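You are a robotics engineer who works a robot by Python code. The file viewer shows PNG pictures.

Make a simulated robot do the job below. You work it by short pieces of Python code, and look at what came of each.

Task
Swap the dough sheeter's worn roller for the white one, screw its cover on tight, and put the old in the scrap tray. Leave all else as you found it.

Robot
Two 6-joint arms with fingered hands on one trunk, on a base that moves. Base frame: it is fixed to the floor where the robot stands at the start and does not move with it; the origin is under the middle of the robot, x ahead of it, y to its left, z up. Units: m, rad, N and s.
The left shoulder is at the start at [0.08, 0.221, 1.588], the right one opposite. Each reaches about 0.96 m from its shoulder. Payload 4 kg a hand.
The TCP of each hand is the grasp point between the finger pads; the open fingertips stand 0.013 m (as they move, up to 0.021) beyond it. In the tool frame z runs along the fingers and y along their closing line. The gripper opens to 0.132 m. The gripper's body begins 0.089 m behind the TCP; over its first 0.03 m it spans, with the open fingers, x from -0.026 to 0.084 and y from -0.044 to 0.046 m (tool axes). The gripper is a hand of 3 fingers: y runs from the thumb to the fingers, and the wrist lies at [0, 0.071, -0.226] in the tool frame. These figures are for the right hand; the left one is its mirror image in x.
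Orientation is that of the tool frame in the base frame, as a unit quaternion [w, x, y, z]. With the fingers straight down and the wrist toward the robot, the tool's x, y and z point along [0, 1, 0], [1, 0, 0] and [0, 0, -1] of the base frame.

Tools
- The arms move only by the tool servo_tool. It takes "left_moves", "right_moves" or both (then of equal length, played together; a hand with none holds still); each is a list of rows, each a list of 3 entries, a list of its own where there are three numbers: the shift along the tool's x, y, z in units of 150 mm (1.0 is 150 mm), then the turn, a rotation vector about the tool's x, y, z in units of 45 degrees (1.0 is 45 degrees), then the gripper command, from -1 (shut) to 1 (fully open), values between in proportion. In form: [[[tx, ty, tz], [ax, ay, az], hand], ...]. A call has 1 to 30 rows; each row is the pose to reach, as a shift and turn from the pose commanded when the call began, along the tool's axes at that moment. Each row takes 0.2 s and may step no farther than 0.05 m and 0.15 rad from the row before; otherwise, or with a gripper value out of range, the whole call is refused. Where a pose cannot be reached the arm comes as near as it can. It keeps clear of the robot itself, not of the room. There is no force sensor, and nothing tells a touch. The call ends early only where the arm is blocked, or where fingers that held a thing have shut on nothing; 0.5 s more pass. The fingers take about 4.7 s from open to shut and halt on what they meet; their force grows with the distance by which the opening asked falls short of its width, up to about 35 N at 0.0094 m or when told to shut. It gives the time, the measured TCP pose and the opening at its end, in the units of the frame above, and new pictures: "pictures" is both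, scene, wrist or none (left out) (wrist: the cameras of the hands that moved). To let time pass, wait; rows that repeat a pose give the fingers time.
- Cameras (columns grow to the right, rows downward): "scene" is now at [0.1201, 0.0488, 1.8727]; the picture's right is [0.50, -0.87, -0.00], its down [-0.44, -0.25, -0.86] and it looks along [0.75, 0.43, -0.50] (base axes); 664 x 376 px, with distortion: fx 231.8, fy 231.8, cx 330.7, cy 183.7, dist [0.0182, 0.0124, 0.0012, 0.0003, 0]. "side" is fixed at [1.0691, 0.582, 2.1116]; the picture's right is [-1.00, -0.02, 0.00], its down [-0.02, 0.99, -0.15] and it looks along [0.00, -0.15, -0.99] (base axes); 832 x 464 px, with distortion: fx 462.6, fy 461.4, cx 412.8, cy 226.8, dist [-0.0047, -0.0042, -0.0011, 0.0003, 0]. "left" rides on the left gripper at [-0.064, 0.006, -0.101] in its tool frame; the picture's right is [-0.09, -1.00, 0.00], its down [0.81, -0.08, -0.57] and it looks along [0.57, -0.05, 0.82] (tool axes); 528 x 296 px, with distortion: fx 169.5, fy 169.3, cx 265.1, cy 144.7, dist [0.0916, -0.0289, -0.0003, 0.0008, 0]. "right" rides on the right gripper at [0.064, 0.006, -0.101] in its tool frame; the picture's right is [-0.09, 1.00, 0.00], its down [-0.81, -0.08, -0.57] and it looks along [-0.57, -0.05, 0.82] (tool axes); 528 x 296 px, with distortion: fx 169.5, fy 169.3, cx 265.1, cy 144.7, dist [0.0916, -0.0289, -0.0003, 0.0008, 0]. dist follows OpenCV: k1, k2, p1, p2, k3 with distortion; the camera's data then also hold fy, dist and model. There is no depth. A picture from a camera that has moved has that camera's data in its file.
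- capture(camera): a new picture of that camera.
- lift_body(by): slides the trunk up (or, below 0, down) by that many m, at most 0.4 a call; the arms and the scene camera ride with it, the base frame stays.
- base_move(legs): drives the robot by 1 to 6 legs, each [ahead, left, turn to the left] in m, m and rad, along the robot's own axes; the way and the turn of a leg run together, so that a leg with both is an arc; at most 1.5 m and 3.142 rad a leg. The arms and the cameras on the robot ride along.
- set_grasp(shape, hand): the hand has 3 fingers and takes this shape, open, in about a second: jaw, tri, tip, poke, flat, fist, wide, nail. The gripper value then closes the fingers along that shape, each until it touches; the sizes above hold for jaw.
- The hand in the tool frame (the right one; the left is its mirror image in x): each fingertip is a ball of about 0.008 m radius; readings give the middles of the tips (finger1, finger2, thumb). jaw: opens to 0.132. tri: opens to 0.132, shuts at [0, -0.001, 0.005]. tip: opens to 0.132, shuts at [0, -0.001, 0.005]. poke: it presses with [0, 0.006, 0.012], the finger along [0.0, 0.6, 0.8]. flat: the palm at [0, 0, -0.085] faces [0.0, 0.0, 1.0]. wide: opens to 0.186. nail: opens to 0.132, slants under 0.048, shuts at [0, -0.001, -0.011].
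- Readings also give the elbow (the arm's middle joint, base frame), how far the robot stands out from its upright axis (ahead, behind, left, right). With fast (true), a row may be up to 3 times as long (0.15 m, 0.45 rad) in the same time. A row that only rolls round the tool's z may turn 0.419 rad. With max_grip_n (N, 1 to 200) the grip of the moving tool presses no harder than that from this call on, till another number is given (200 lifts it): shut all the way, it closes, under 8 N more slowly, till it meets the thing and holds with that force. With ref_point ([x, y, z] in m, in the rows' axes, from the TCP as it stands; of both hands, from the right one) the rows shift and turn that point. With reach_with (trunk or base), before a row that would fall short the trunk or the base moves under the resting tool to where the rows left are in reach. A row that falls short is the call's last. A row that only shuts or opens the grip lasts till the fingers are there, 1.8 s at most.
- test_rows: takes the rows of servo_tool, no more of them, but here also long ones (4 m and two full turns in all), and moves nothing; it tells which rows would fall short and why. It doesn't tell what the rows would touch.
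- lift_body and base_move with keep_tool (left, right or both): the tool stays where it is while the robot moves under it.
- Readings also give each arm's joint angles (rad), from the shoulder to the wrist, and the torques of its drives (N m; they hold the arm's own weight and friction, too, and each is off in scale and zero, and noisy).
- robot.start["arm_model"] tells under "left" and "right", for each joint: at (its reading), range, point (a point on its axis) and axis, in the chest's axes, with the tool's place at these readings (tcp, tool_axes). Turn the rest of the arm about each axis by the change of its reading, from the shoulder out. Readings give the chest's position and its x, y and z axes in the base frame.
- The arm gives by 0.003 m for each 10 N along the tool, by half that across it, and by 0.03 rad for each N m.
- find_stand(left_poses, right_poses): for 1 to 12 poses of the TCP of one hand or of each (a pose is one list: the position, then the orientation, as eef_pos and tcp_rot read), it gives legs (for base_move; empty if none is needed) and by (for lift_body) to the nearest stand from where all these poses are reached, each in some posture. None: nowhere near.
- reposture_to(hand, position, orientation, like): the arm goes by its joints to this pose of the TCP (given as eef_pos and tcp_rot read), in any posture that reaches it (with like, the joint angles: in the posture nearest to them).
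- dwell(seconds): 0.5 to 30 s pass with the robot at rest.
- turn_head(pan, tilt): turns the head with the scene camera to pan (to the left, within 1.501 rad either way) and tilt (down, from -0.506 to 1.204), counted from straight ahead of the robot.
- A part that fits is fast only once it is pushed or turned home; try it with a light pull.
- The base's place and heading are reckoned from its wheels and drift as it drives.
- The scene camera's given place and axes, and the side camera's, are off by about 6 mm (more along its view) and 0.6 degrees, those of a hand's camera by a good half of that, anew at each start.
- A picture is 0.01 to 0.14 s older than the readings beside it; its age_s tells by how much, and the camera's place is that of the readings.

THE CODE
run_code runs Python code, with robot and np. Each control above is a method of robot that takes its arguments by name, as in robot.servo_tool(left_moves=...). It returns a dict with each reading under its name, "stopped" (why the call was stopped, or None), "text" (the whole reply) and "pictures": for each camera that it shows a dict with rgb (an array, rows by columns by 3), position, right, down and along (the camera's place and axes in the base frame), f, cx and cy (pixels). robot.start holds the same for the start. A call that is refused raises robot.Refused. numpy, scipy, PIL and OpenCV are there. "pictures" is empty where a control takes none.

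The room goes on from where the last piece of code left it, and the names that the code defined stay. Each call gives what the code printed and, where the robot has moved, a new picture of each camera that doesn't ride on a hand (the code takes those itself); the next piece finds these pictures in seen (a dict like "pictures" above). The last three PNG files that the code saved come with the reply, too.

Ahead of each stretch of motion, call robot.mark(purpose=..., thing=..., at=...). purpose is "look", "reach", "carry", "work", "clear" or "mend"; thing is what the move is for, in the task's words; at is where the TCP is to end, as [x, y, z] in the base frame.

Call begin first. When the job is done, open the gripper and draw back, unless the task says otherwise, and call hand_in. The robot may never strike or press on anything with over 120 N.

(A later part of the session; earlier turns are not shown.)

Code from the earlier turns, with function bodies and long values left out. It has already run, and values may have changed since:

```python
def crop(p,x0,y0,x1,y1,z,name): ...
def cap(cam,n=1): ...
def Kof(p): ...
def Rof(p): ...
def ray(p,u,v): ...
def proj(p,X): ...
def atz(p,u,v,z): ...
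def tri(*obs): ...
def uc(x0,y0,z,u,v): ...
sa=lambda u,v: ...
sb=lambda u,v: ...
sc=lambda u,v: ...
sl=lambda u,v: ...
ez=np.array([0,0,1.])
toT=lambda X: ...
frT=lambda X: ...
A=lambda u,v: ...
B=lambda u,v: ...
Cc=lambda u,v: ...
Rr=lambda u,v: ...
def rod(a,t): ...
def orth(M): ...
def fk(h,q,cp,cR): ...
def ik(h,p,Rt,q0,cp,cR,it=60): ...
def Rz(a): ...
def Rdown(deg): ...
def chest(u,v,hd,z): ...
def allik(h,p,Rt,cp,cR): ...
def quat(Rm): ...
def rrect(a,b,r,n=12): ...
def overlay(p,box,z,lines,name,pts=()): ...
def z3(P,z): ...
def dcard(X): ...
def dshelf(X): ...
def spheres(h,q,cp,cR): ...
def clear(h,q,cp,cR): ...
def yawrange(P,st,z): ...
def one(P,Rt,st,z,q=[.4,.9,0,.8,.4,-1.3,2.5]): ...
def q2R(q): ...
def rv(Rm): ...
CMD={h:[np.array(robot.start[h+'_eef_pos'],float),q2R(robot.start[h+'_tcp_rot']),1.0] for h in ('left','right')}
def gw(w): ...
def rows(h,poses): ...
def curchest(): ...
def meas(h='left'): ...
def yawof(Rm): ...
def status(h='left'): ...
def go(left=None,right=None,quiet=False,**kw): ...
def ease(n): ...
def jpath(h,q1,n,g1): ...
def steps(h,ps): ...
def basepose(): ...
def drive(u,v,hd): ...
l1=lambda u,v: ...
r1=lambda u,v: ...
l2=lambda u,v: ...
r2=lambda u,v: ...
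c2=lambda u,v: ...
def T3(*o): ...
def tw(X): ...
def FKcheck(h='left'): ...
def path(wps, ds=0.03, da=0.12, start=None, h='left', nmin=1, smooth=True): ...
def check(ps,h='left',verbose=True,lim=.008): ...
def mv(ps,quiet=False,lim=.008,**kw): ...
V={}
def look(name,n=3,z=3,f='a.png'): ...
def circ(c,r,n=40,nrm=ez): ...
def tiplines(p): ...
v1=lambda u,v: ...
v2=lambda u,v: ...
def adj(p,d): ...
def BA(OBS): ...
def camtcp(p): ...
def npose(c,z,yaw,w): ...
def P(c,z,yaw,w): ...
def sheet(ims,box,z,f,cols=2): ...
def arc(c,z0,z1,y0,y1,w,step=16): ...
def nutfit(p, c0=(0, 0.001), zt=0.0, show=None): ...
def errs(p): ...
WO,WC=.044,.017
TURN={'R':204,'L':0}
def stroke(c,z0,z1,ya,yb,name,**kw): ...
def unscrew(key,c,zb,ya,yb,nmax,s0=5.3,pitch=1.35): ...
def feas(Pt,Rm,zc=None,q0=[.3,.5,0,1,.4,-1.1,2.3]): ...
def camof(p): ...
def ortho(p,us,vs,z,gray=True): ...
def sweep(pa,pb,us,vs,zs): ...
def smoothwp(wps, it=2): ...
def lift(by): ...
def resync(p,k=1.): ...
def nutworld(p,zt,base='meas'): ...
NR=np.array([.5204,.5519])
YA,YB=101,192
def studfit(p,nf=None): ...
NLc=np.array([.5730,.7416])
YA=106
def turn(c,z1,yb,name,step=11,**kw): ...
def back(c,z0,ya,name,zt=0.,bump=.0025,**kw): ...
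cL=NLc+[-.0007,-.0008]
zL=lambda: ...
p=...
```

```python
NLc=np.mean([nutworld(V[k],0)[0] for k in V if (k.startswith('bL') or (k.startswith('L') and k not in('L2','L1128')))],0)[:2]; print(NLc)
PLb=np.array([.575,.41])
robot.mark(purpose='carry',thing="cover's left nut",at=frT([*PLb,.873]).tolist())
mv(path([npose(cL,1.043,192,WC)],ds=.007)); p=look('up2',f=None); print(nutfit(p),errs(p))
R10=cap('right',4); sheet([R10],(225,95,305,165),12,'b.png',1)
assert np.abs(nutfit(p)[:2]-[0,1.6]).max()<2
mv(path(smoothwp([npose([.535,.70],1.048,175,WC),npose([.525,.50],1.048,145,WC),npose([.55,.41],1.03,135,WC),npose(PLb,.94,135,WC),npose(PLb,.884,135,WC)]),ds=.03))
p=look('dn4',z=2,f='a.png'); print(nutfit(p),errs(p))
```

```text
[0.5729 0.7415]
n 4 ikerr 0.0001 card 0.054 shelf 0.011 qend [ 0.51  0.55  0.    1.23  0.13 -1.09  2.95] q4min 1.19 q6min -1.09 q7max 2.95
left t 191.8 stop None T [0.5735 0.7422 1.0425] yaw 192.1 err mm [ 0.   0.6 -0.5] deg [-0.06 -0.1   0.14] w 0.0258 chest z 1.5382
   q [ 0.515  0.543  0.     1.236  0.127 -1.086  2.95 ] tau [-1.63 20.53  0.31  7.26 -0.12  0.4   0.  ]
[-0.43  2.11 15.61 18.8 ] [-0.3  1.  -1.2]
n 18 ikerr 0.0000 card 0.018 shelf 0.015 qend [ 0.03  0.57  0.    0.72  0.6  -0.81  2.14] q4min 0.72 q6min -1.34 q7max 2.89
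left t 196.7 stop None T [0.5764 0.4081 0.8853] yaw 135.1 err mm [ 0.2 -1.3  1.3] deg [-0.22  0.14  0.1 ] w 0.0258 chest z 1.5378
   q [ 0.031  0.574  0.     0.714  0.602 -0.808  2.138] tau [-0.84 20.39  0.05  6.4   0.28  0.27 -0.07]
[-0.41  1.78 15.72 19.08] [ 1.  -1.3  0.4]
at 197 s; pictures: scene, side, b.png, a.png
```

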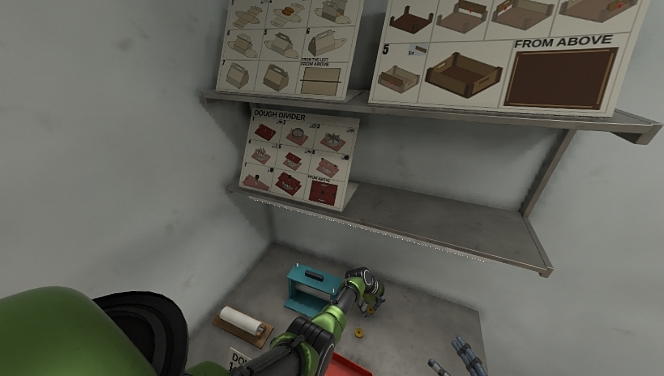

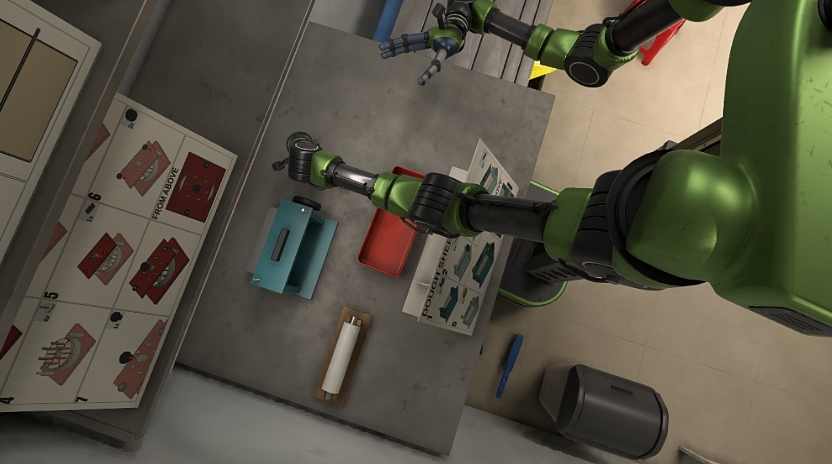

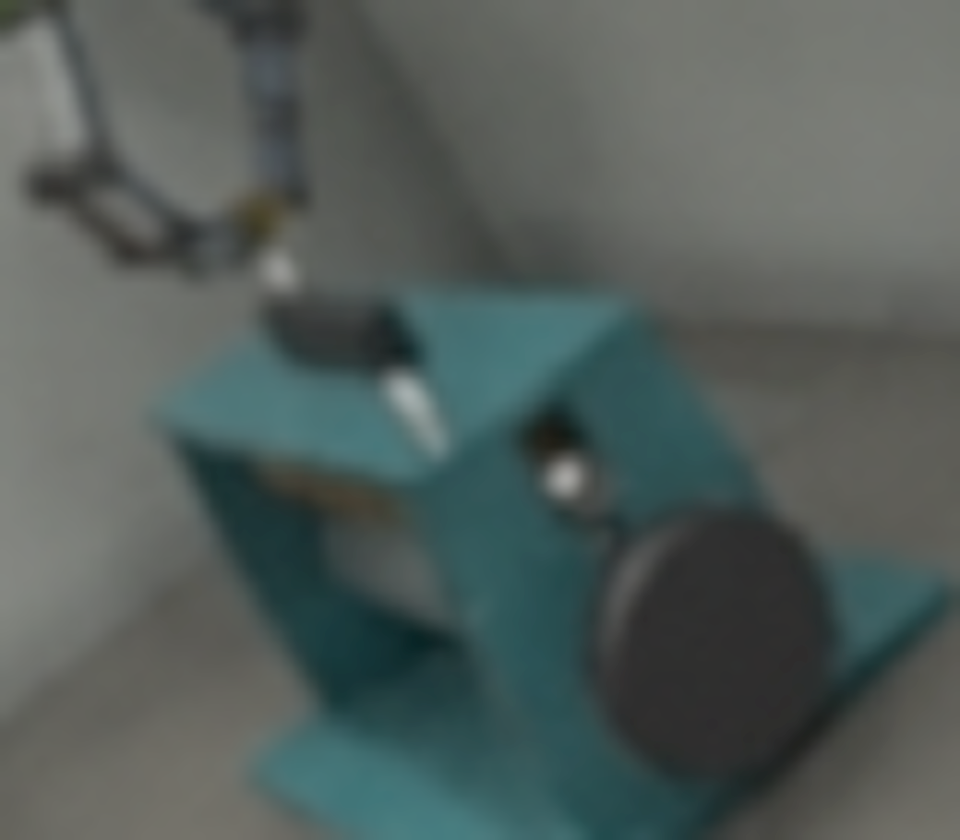

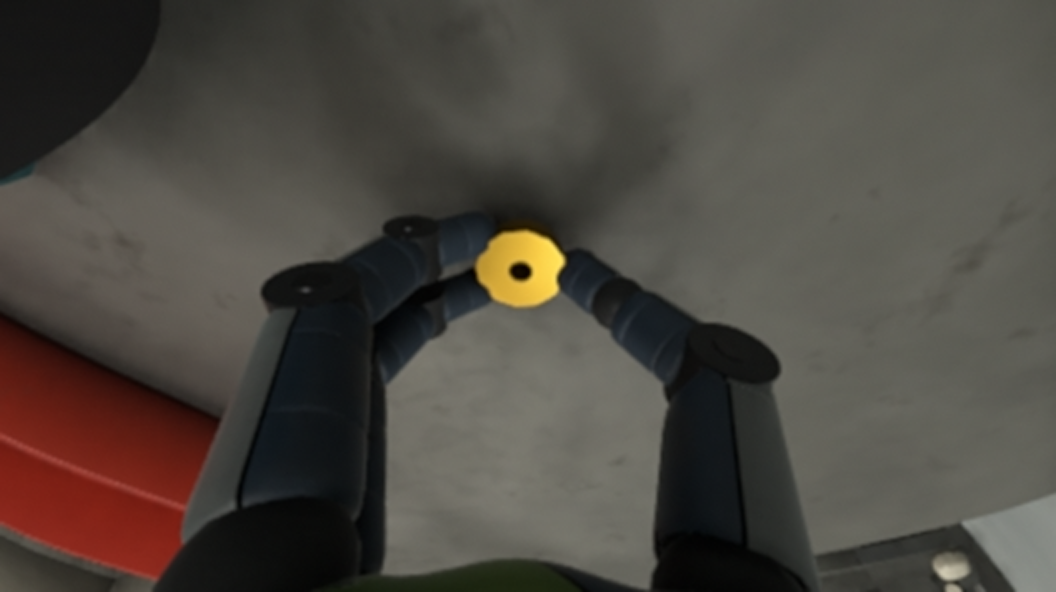

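```python
mv(path([npose(PLb,.8724,135,WC)],ds=.005),quiet=True)
robot.mark(purpose='clear',thing="cover's left nut",at=frT([*PLb,.8724]).tolist())
mv([P(PLb,.8724,135,WO)]); p=look('dn5',n=1,f=None); NLB,nf=nutworld(p,0); print(NLB,nf,errs(p))
HC=(NR+NLc)/2; print(HC)
def tp(u,v,z,yaw,w): return (np.array([u,v,z]),Rdown(yaw),gw(w))
def W(t): return (frT(t[0]),t[1],t[2])
robot.mark(purpose='reach',thing="sheeter's cover",at=frT([*HC,1.019]).tolist())
mv(path(smoothwp([npose(PLb,.94,135,WO),tp(.55,.42,1.045,138,WO),tp(.53,.55,1.052,160,WO),tp(*HC,1.044,180,.04)]),ds=.032))
p=look('h1',z=3,f='a.png'); print(errs(p))
def box(u0,u1,v0,v1,z): return frT([[u0,v0,z],[u1,v0,z],[u1,v1,z],[u0,v1,z],[u0,v0,z]])
ln=[(box(HC[0]-.008,HC[0]+.008,HC[1]-.036,HC[1]+.036,1.022),(255,0,0)),(box(HC[0]-.039,HC[0]+.039,HC[1]-.107,HC[1]+.107,1.002),(255,255,0)),(circ(frT([*NR,1.021]),.003),(255,0,0)),(circ(frT([*NLc,1.021]),.003),(255,0,0))]
c1=overlay(camof(p),(190,0,340,230),5,ln,'b.png'); overlay(camof(V['g1']),(0,0,330,170),4,ln,'c.png');
```

```text
n 1 ikerr 0.0000 card 0.071 shelf 0.174 qend [ 0.03  0.61  0.    0.61  0.64 -0.76  2.08] q4min 0.61 q6min -0.76 q7max 2.08
left t 199.5 stop None T [0.5776 0.408  0.8713] yaw 135.1 err mm [ 1.3 -1.4 -1.1] deg [-0.12  0.2   0.1 ] w 0.0352 chest z 1.5372
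   q [ 0.031  0.62   0.     0.595  0.644 -0.749  2.08 ] tau [-1.4  18.82  0.1   5.8   0.08  0.25 -0.04]
[0.5751 0.4101 0.8708] [ 0.72  3.12 16.19 19.34] [ 1.6 -1.1 -1.6]
[0.5466 0.6467]
n 14 ikerr 0.0001 card 0.018 shelf 0.021 qend [ 0.39  0.4   0.    1.47  0.18 -1.2   2.87] q4min 0.73 q6min -1.30 q7max 2.87
left t 203.3 stop None T [0.5452 0.6479 1.0451] yaw 180.2 err mm [-1.4  1.2  1.1] deg [-0.16 -0.02  0.25] w 0.0406 chest z 1.5385
   q [ 0.394  0.394  0.     1.478  0.183 -1.196  2.873] tau [-1.31 17.65  0.31  7.33 -0.07  0.3  -0.02]
[-1.3  1.2  0.7]
at 203 s; pictures: scene, side, a.png, b.png, c.png
```

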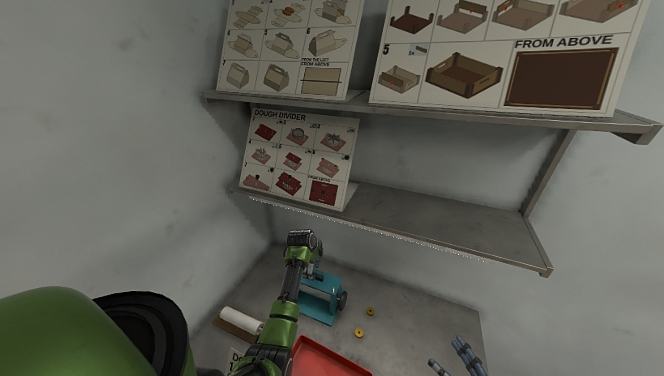

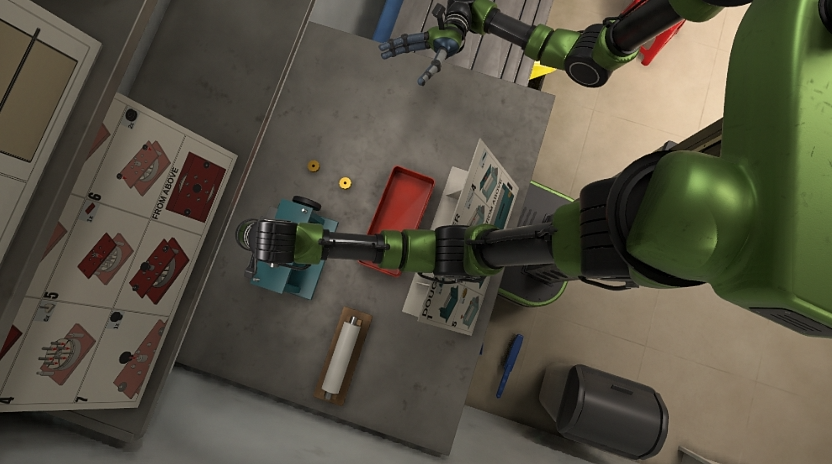

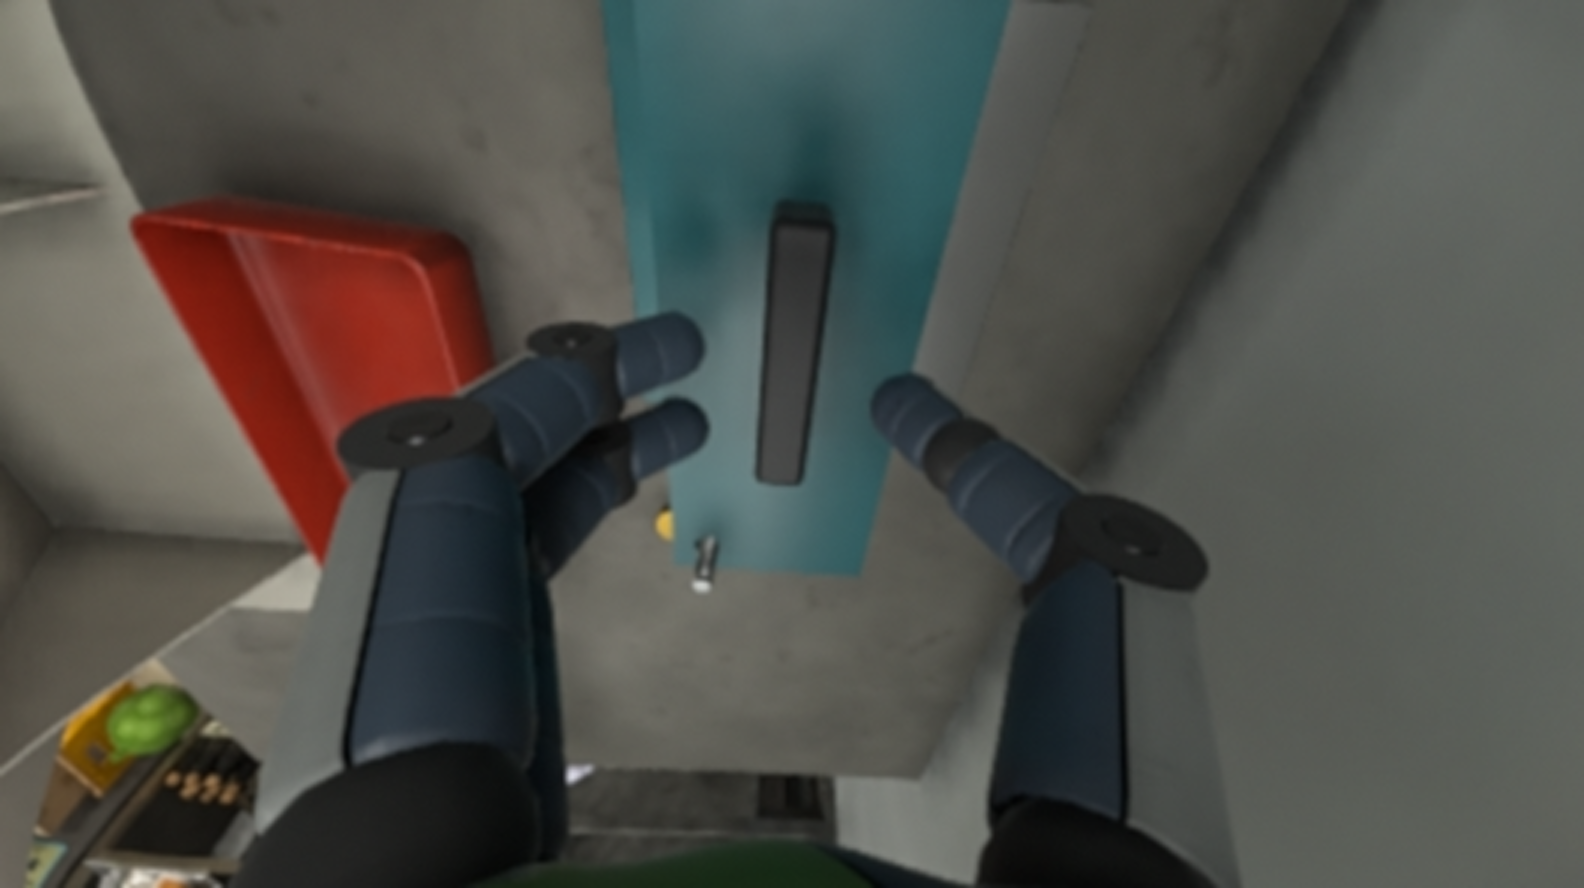

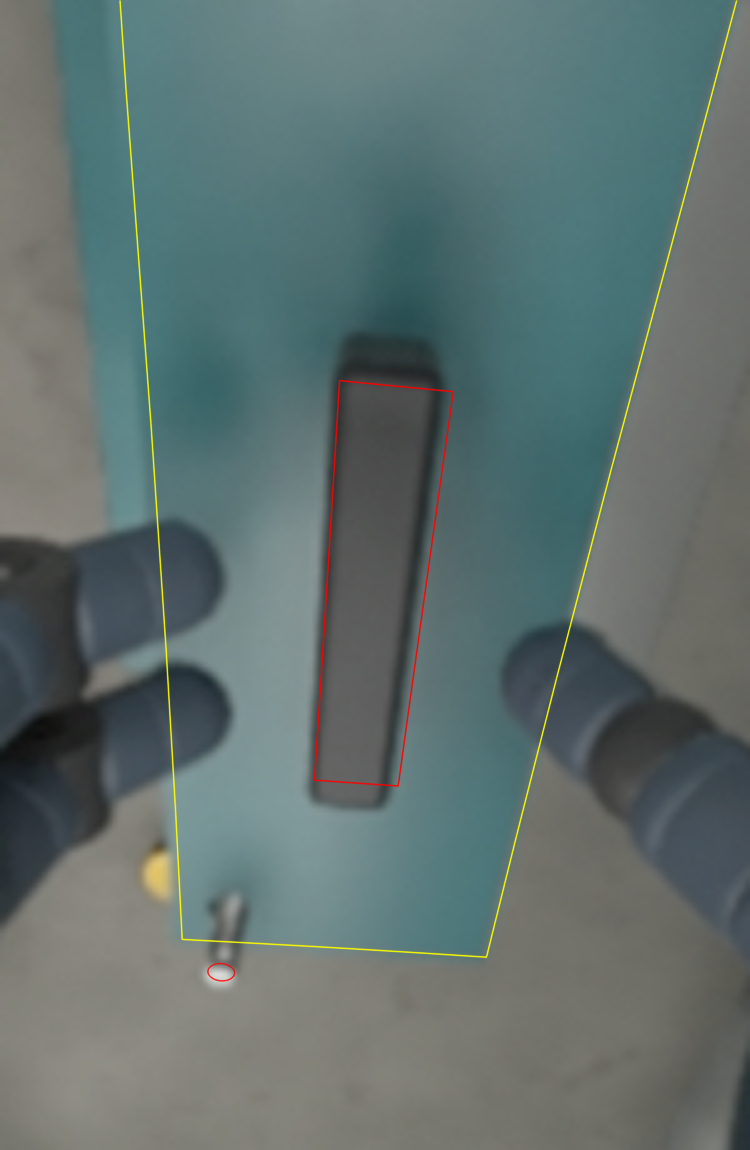

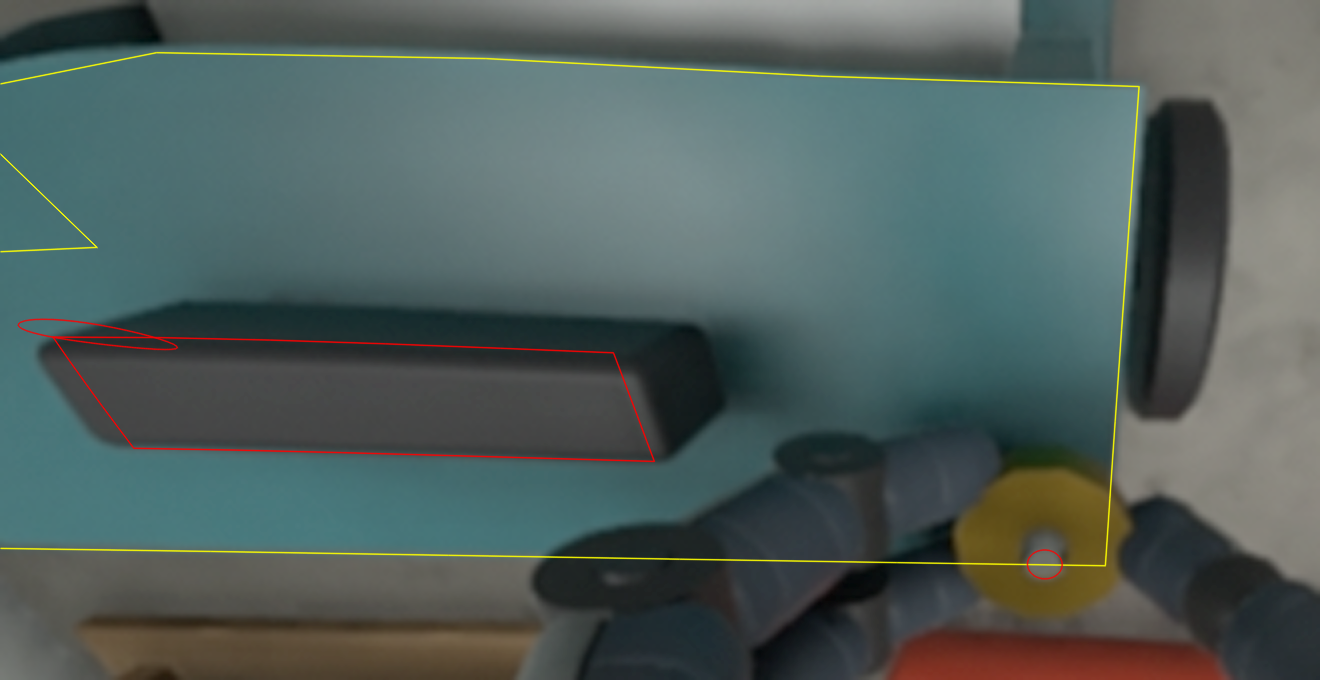

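```python
resync(V['h1'],.7)
HC=np.array([.5462,.646]); WH=.003
mv(path([tp(*HC,1.0195,180,.03)],ds=.008)+[W(tp(*HC,1.0195,180,WH))],max_grip_n=28)
p=look('h2',f=None); print(errs(p),p['tips'])
robot.mark(purpose='carry',thing="sheeter's cover",at=frT([.47,.885,.88]).tolist())
mv(path([tp(*HC,1.050,180,WH)],ds=.006))
p=look('h3',f=None); print(errs(p),p['tips'])
sheet([V['h2'],V['h3']],(180,0,350,230),5,'a.png'); R11=cap('right',4); sheet([R11],(215,80,315,170),10,'b.png',1)
```

```text
n 6 ikerr 0.0001 card 0.022 shelf 0.031 qend [ 0.39  0.39  0.    1.42  0.18 -1.13  2.86] q4min 1.42 q6min -1.19 q7max 2.87
left t 206.4 stop None T [0.5476 0.647  1.0193] yaw 180.4 err mm [ 1.4  1.  -0.2] deg [-0.12  0.23  0.41] w 0.0116 chest z 1.5385
   q [ 0.389  0.387  0.     1.417  0.183 -1.129  2.866] tau [-1.   18.75  0.12  7.63 -0.01  0.57 -0.03]
[ 0.8  1.3 -0.5] [[-0.0121  0.0142  0.0051]
 [ 0.0118  0.0143  0.0047]
 [-0.0002 -0.0124  0.003 ]]
n 7 ikerr 0.0000 card 0.021 shelf 0.025 qend [ 0.39  0.4   0.    1.49  0.18 -1.21  2.88] q4min 1.43 q6min -1.21 q7max 2.88
left t 208.4 stop None T [0.5467 0.6465 1.0498] yaw 180.2 err mm [ 0.5  0.5 -0.2] deg [-0.16 -0.02  0.25] w 0.0119 chest z 1.5383
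   q [ 0.391  0.4    0.     1.485  0.178 -1.208  2.88 ] tau [-1.32 19.34  0.39  7.8   0.    0.56  0.02]
[ 0.7  0.9 -0.6] [[-0.0127  0.0139  0.0051]
 [ 0.0128  0.0154  0.0045]
 [-0.0002 -0.0124  0.003 ]]
at 208 s; pictures: scene, side, a.png, b.png
```

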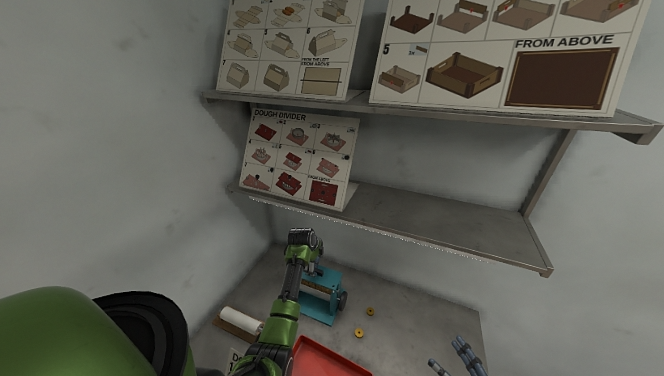

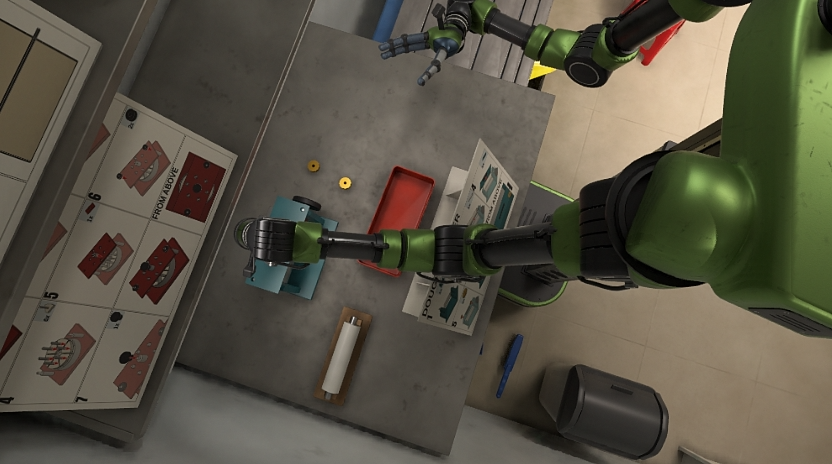

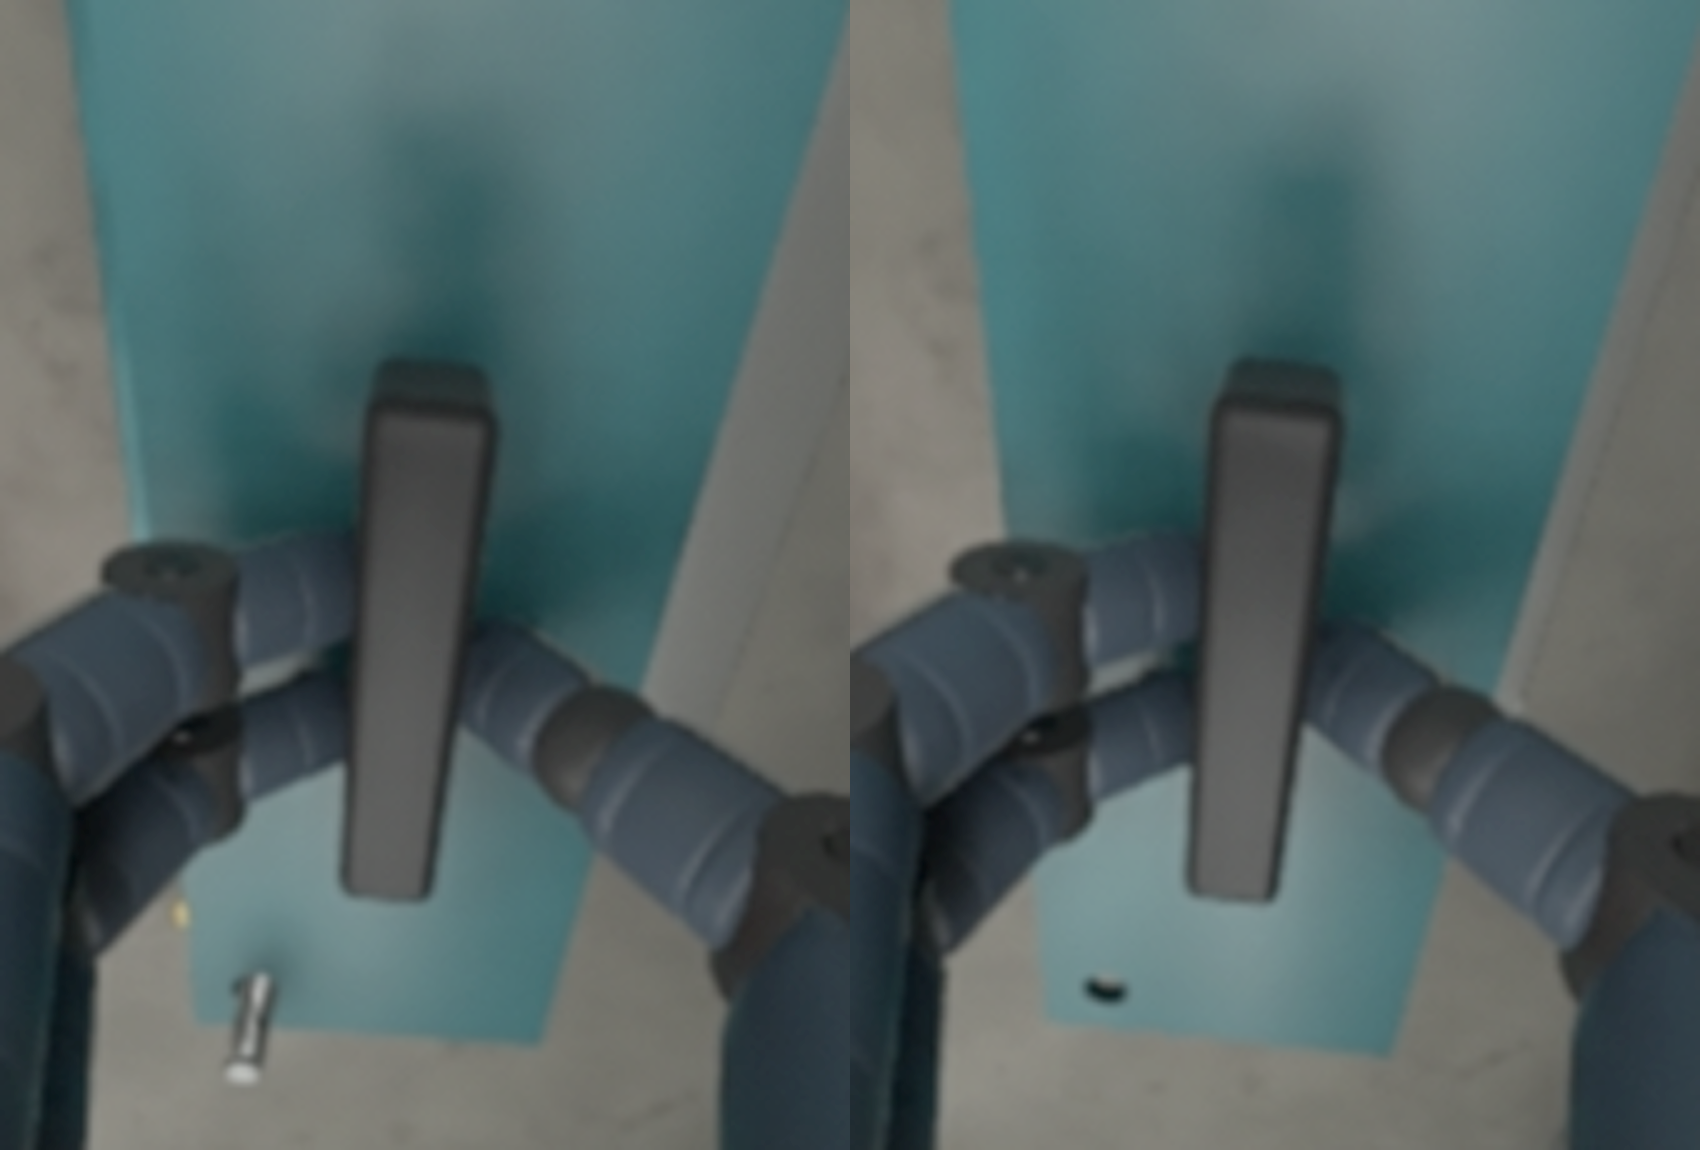

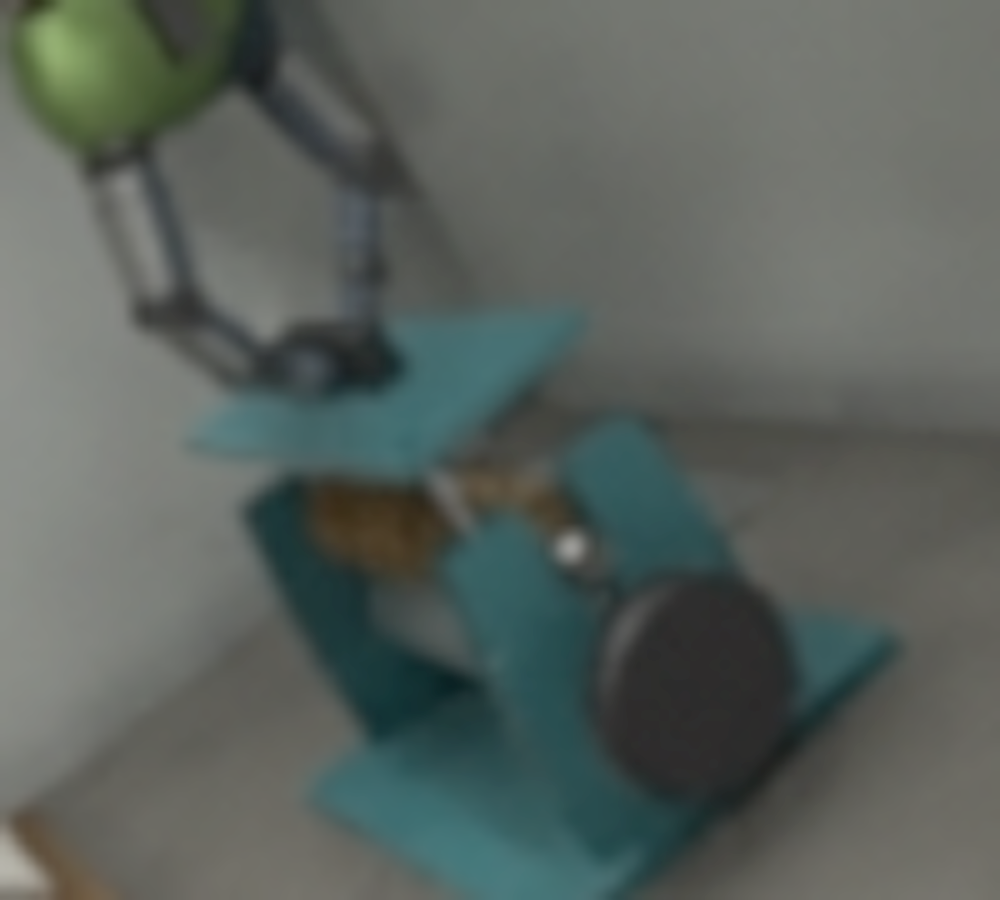

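```python
PC=np.array([.472,.888])
mv(path(smoothwp([tp(.544,.647,1.057,180,WH),tp(.53,.70,1.058,180,WH),tp(.48,.888,1.058,180,WH),tp(*PC,1.0,180,WH),tp(*PC,.892,180,WH)]),ds=.025))
p=look('h4',z=2,f='a.png'); print(errs(p)); R12=cap('right',4); sheet([R12],(150,60,330,210),6,'b.png',1)
```

```text
n 18 ikerr 0.0000 card 0.029 shelf 0.025 qend [ 0.85  0.64  0.    0.63  0.63 -0.81  2.08] q4min 0.63 q6min -1.28 q7max 2.86
left t 213.4 stop None T [0.4726 0.8877 0.8907] yaw 180.1 err mm [ 0.6 -0.3 -1.3] deg [-0.18  0.14  0.09] w 0.0112 chest z 1.5372
   q [ 0.85   0.634  0.     0.632  0.628 -0.806  2.087] tau [-0.55 21.86  0.09  7.42  0.25  0.24 -0.01]
[ 0.7  0.2 -2. ]
at 213 s; pictures: scene, side, a.png, b.png
```

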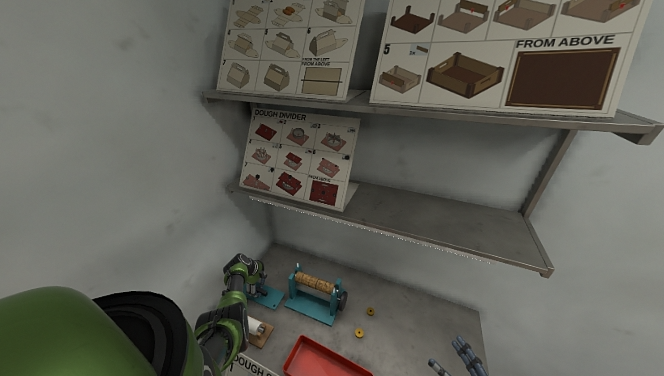

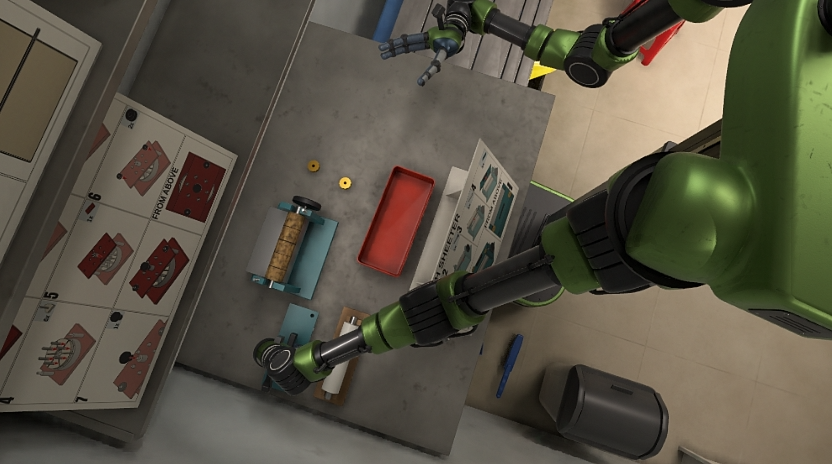

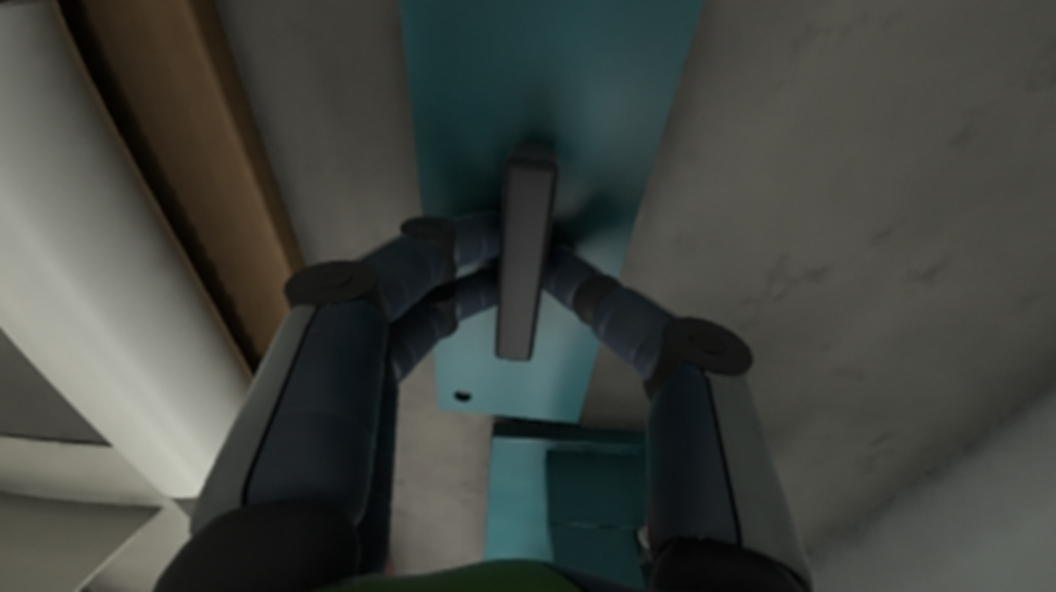

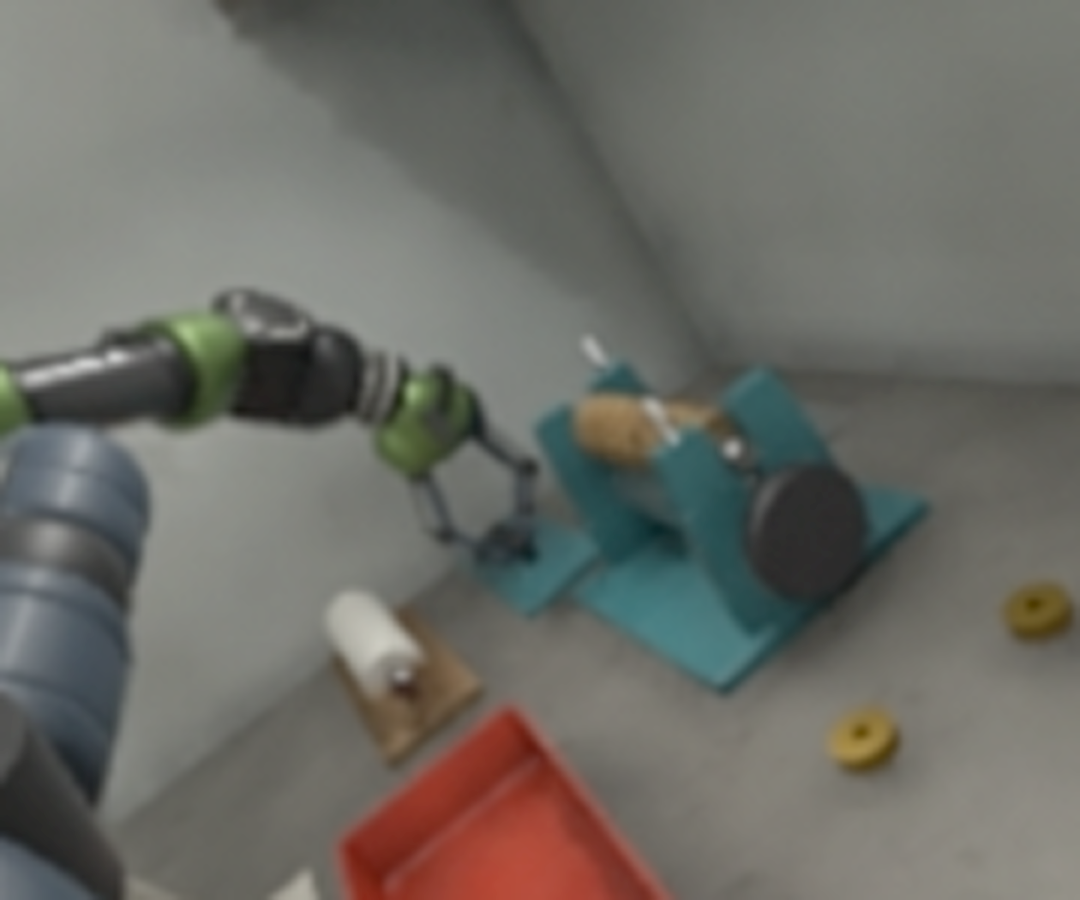

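```python
mv(path([tp(*PC,.8805,180,WH)],ds=.004)); p=look('h5',f=None); print(errs(p))
robot.mark(purpose='clear',thing="sheeter's cover",at=frT([*PC,.881]).tolist())
mv([W(tp(*PC,.8805,180,.028))]); p=look('h6',n=1,f=None); print(errs(p))
sheet([V['h2'],V['h4'],V['h5'],V['h6']],(180,0,350,230),3,'a.png',4)
S3=cap('side',4); C3=cap('scene',4); sheet([S3],(240,185,345,305),9,'b.png',1); sheet([C3],(275,255,365,330),11,'c.png',1)
```

```text
n 4 ikerr 0.0000 card 0.035 shelf 0.196 qend [ 0.85  0.67  0.    0.54  0.66 -0.76  2.04] q4min 0.54 q6min -0.81 q7max 2.08
left t 214.6 stop None T [0.4726 0.887  0.8821] yaw 180.2 err mm [ 0.6 -1.   1.6] deg [ 0.09 -0.07  0.25] w 0.0112 chest z 1.5374
   q [ 0.848  0.665  0.     0.545  0.66  -0.759  2.042] tau [-1.72 18.36  0.34  4.13  0.25 -0.05 -0.03]
[0.8 0.5 1.9]
n 1 ikerr 0.0001 card 0.043 shelf 0.204 qend [ 0.85  0.68  0.    0.52  0.67 -0.75  2.03] q4min 0.52 q6min -0.75 q7max 2.03
left t 216.3 stop None T [0.4714 0.8873 0.8784] yaw 180.2 err mm [-0.6 -0.7 -2.1] deg [-0.18  0.14  0.25] w 0.0253 chest z 1.5377
   q [ 0.848  0.667  0.     0.531  0.668 -0.754  2.032] tau [-0.87 20.52  0.23  6.25  0.15  0.32 -0.11]
[-0.7 -0.3 -1.9]
at 216 s; pictures: scene, side, b.png, c.png
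```

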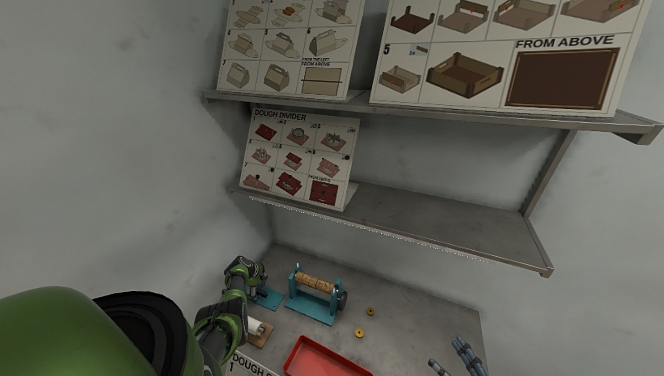

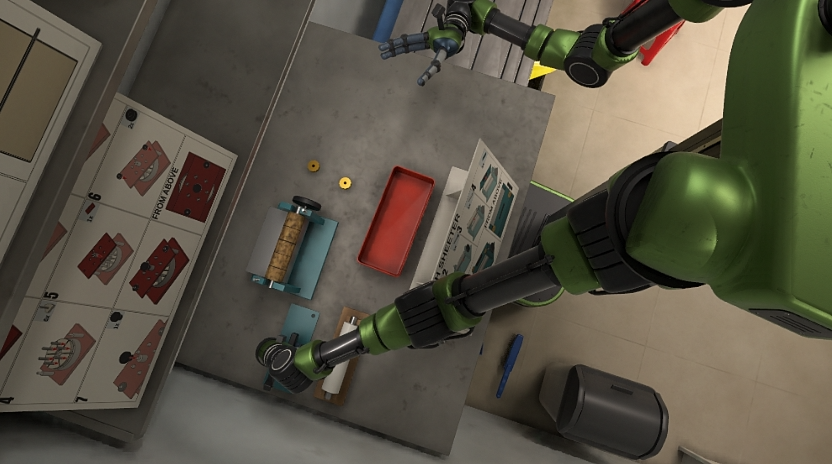

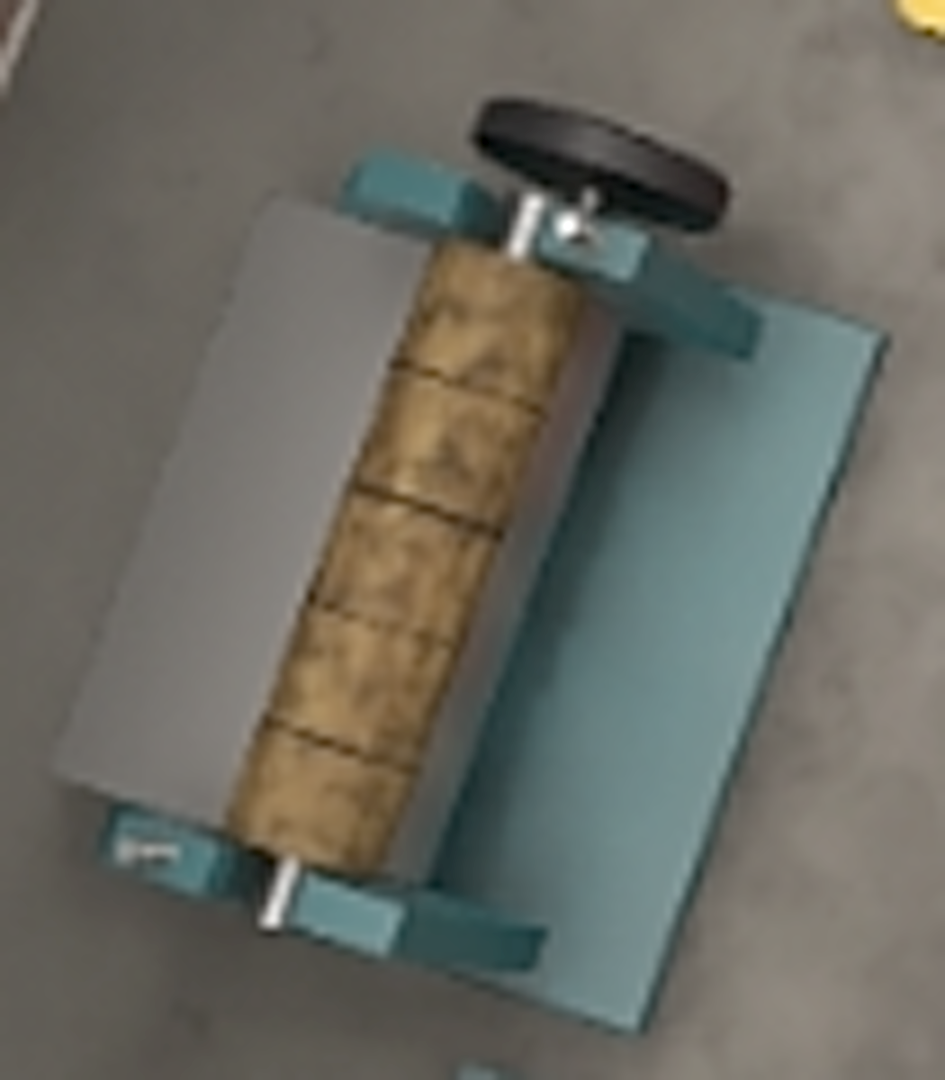

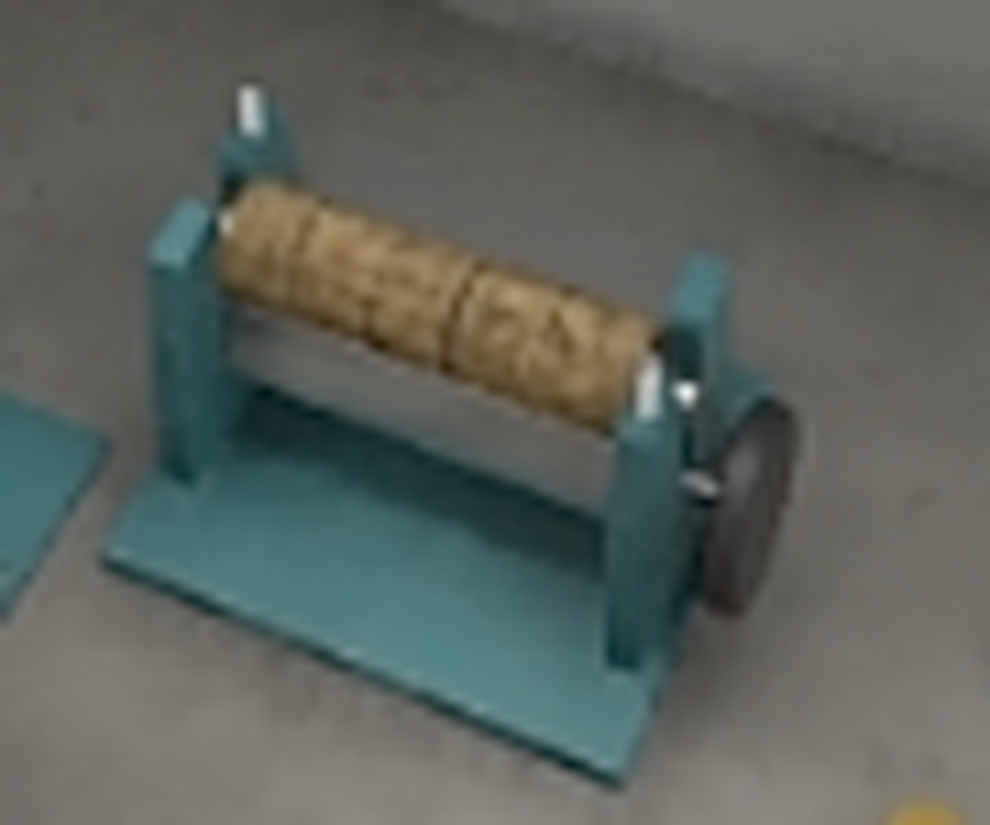

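```python
robot.mark(purpose='reach',thing="worn roller",at=frT([*HC,.975]).tolist())
lift(.05); p=look('k1',z=2,f='a.png'); print(errs(p)); resync(p,.7)
mv(path(smoothwp([tp(.475,.885,1.03,180,.066),tp(.50,.83,1.052,180,.066),tp(.54,.725,1.046,180,.066)]),ds=.028))
p=look('k2',z=3,f='b.png'); print(errs(p))
```

```text
chest dz 0.0504 [-0.84, 0.0]
left t 217.7 stop None T [0.4722 0.8885 0.928 ] yaw 180.2 err mm [ 0.2  0.5 -2.5] deg [-0.18  0.14  0.16] w 0.0286 chest z 1.5881
   q [ 0.848  0.667  0.     0.531  0.67  -0.752  2.03 ] tau [-0.66 20.26  0.29  6.13  0.1   0.06  0.  ]
[ 0.3 -0.2 -2.3]
n 11 ikerr 0.0001 card 0.071 shelf 0.033 qend [ 0.53  0.44  0.    1.27  0.29 -1.07  2.69] q4min 0.66 q6min -1.12 q7max 2.69
left t 220.6 stop None T [0.5399 0.7244 1.0448] yaw 180.2 err mm [-0.1 -0.6 -1.2] deg [-0.18  0.14  0.25] w 0.0653 chest z 1.5872
   q [ 0.532  0.436  0.     1.272  0.291 -1.068  2.686] tau [-1.23 18.04 -0.03  6.9   0.17  0.42 -0.03]
[ 0.  -0.5 -1.3]
at 221 s; pictures: scene, side, a.png, b.png
```

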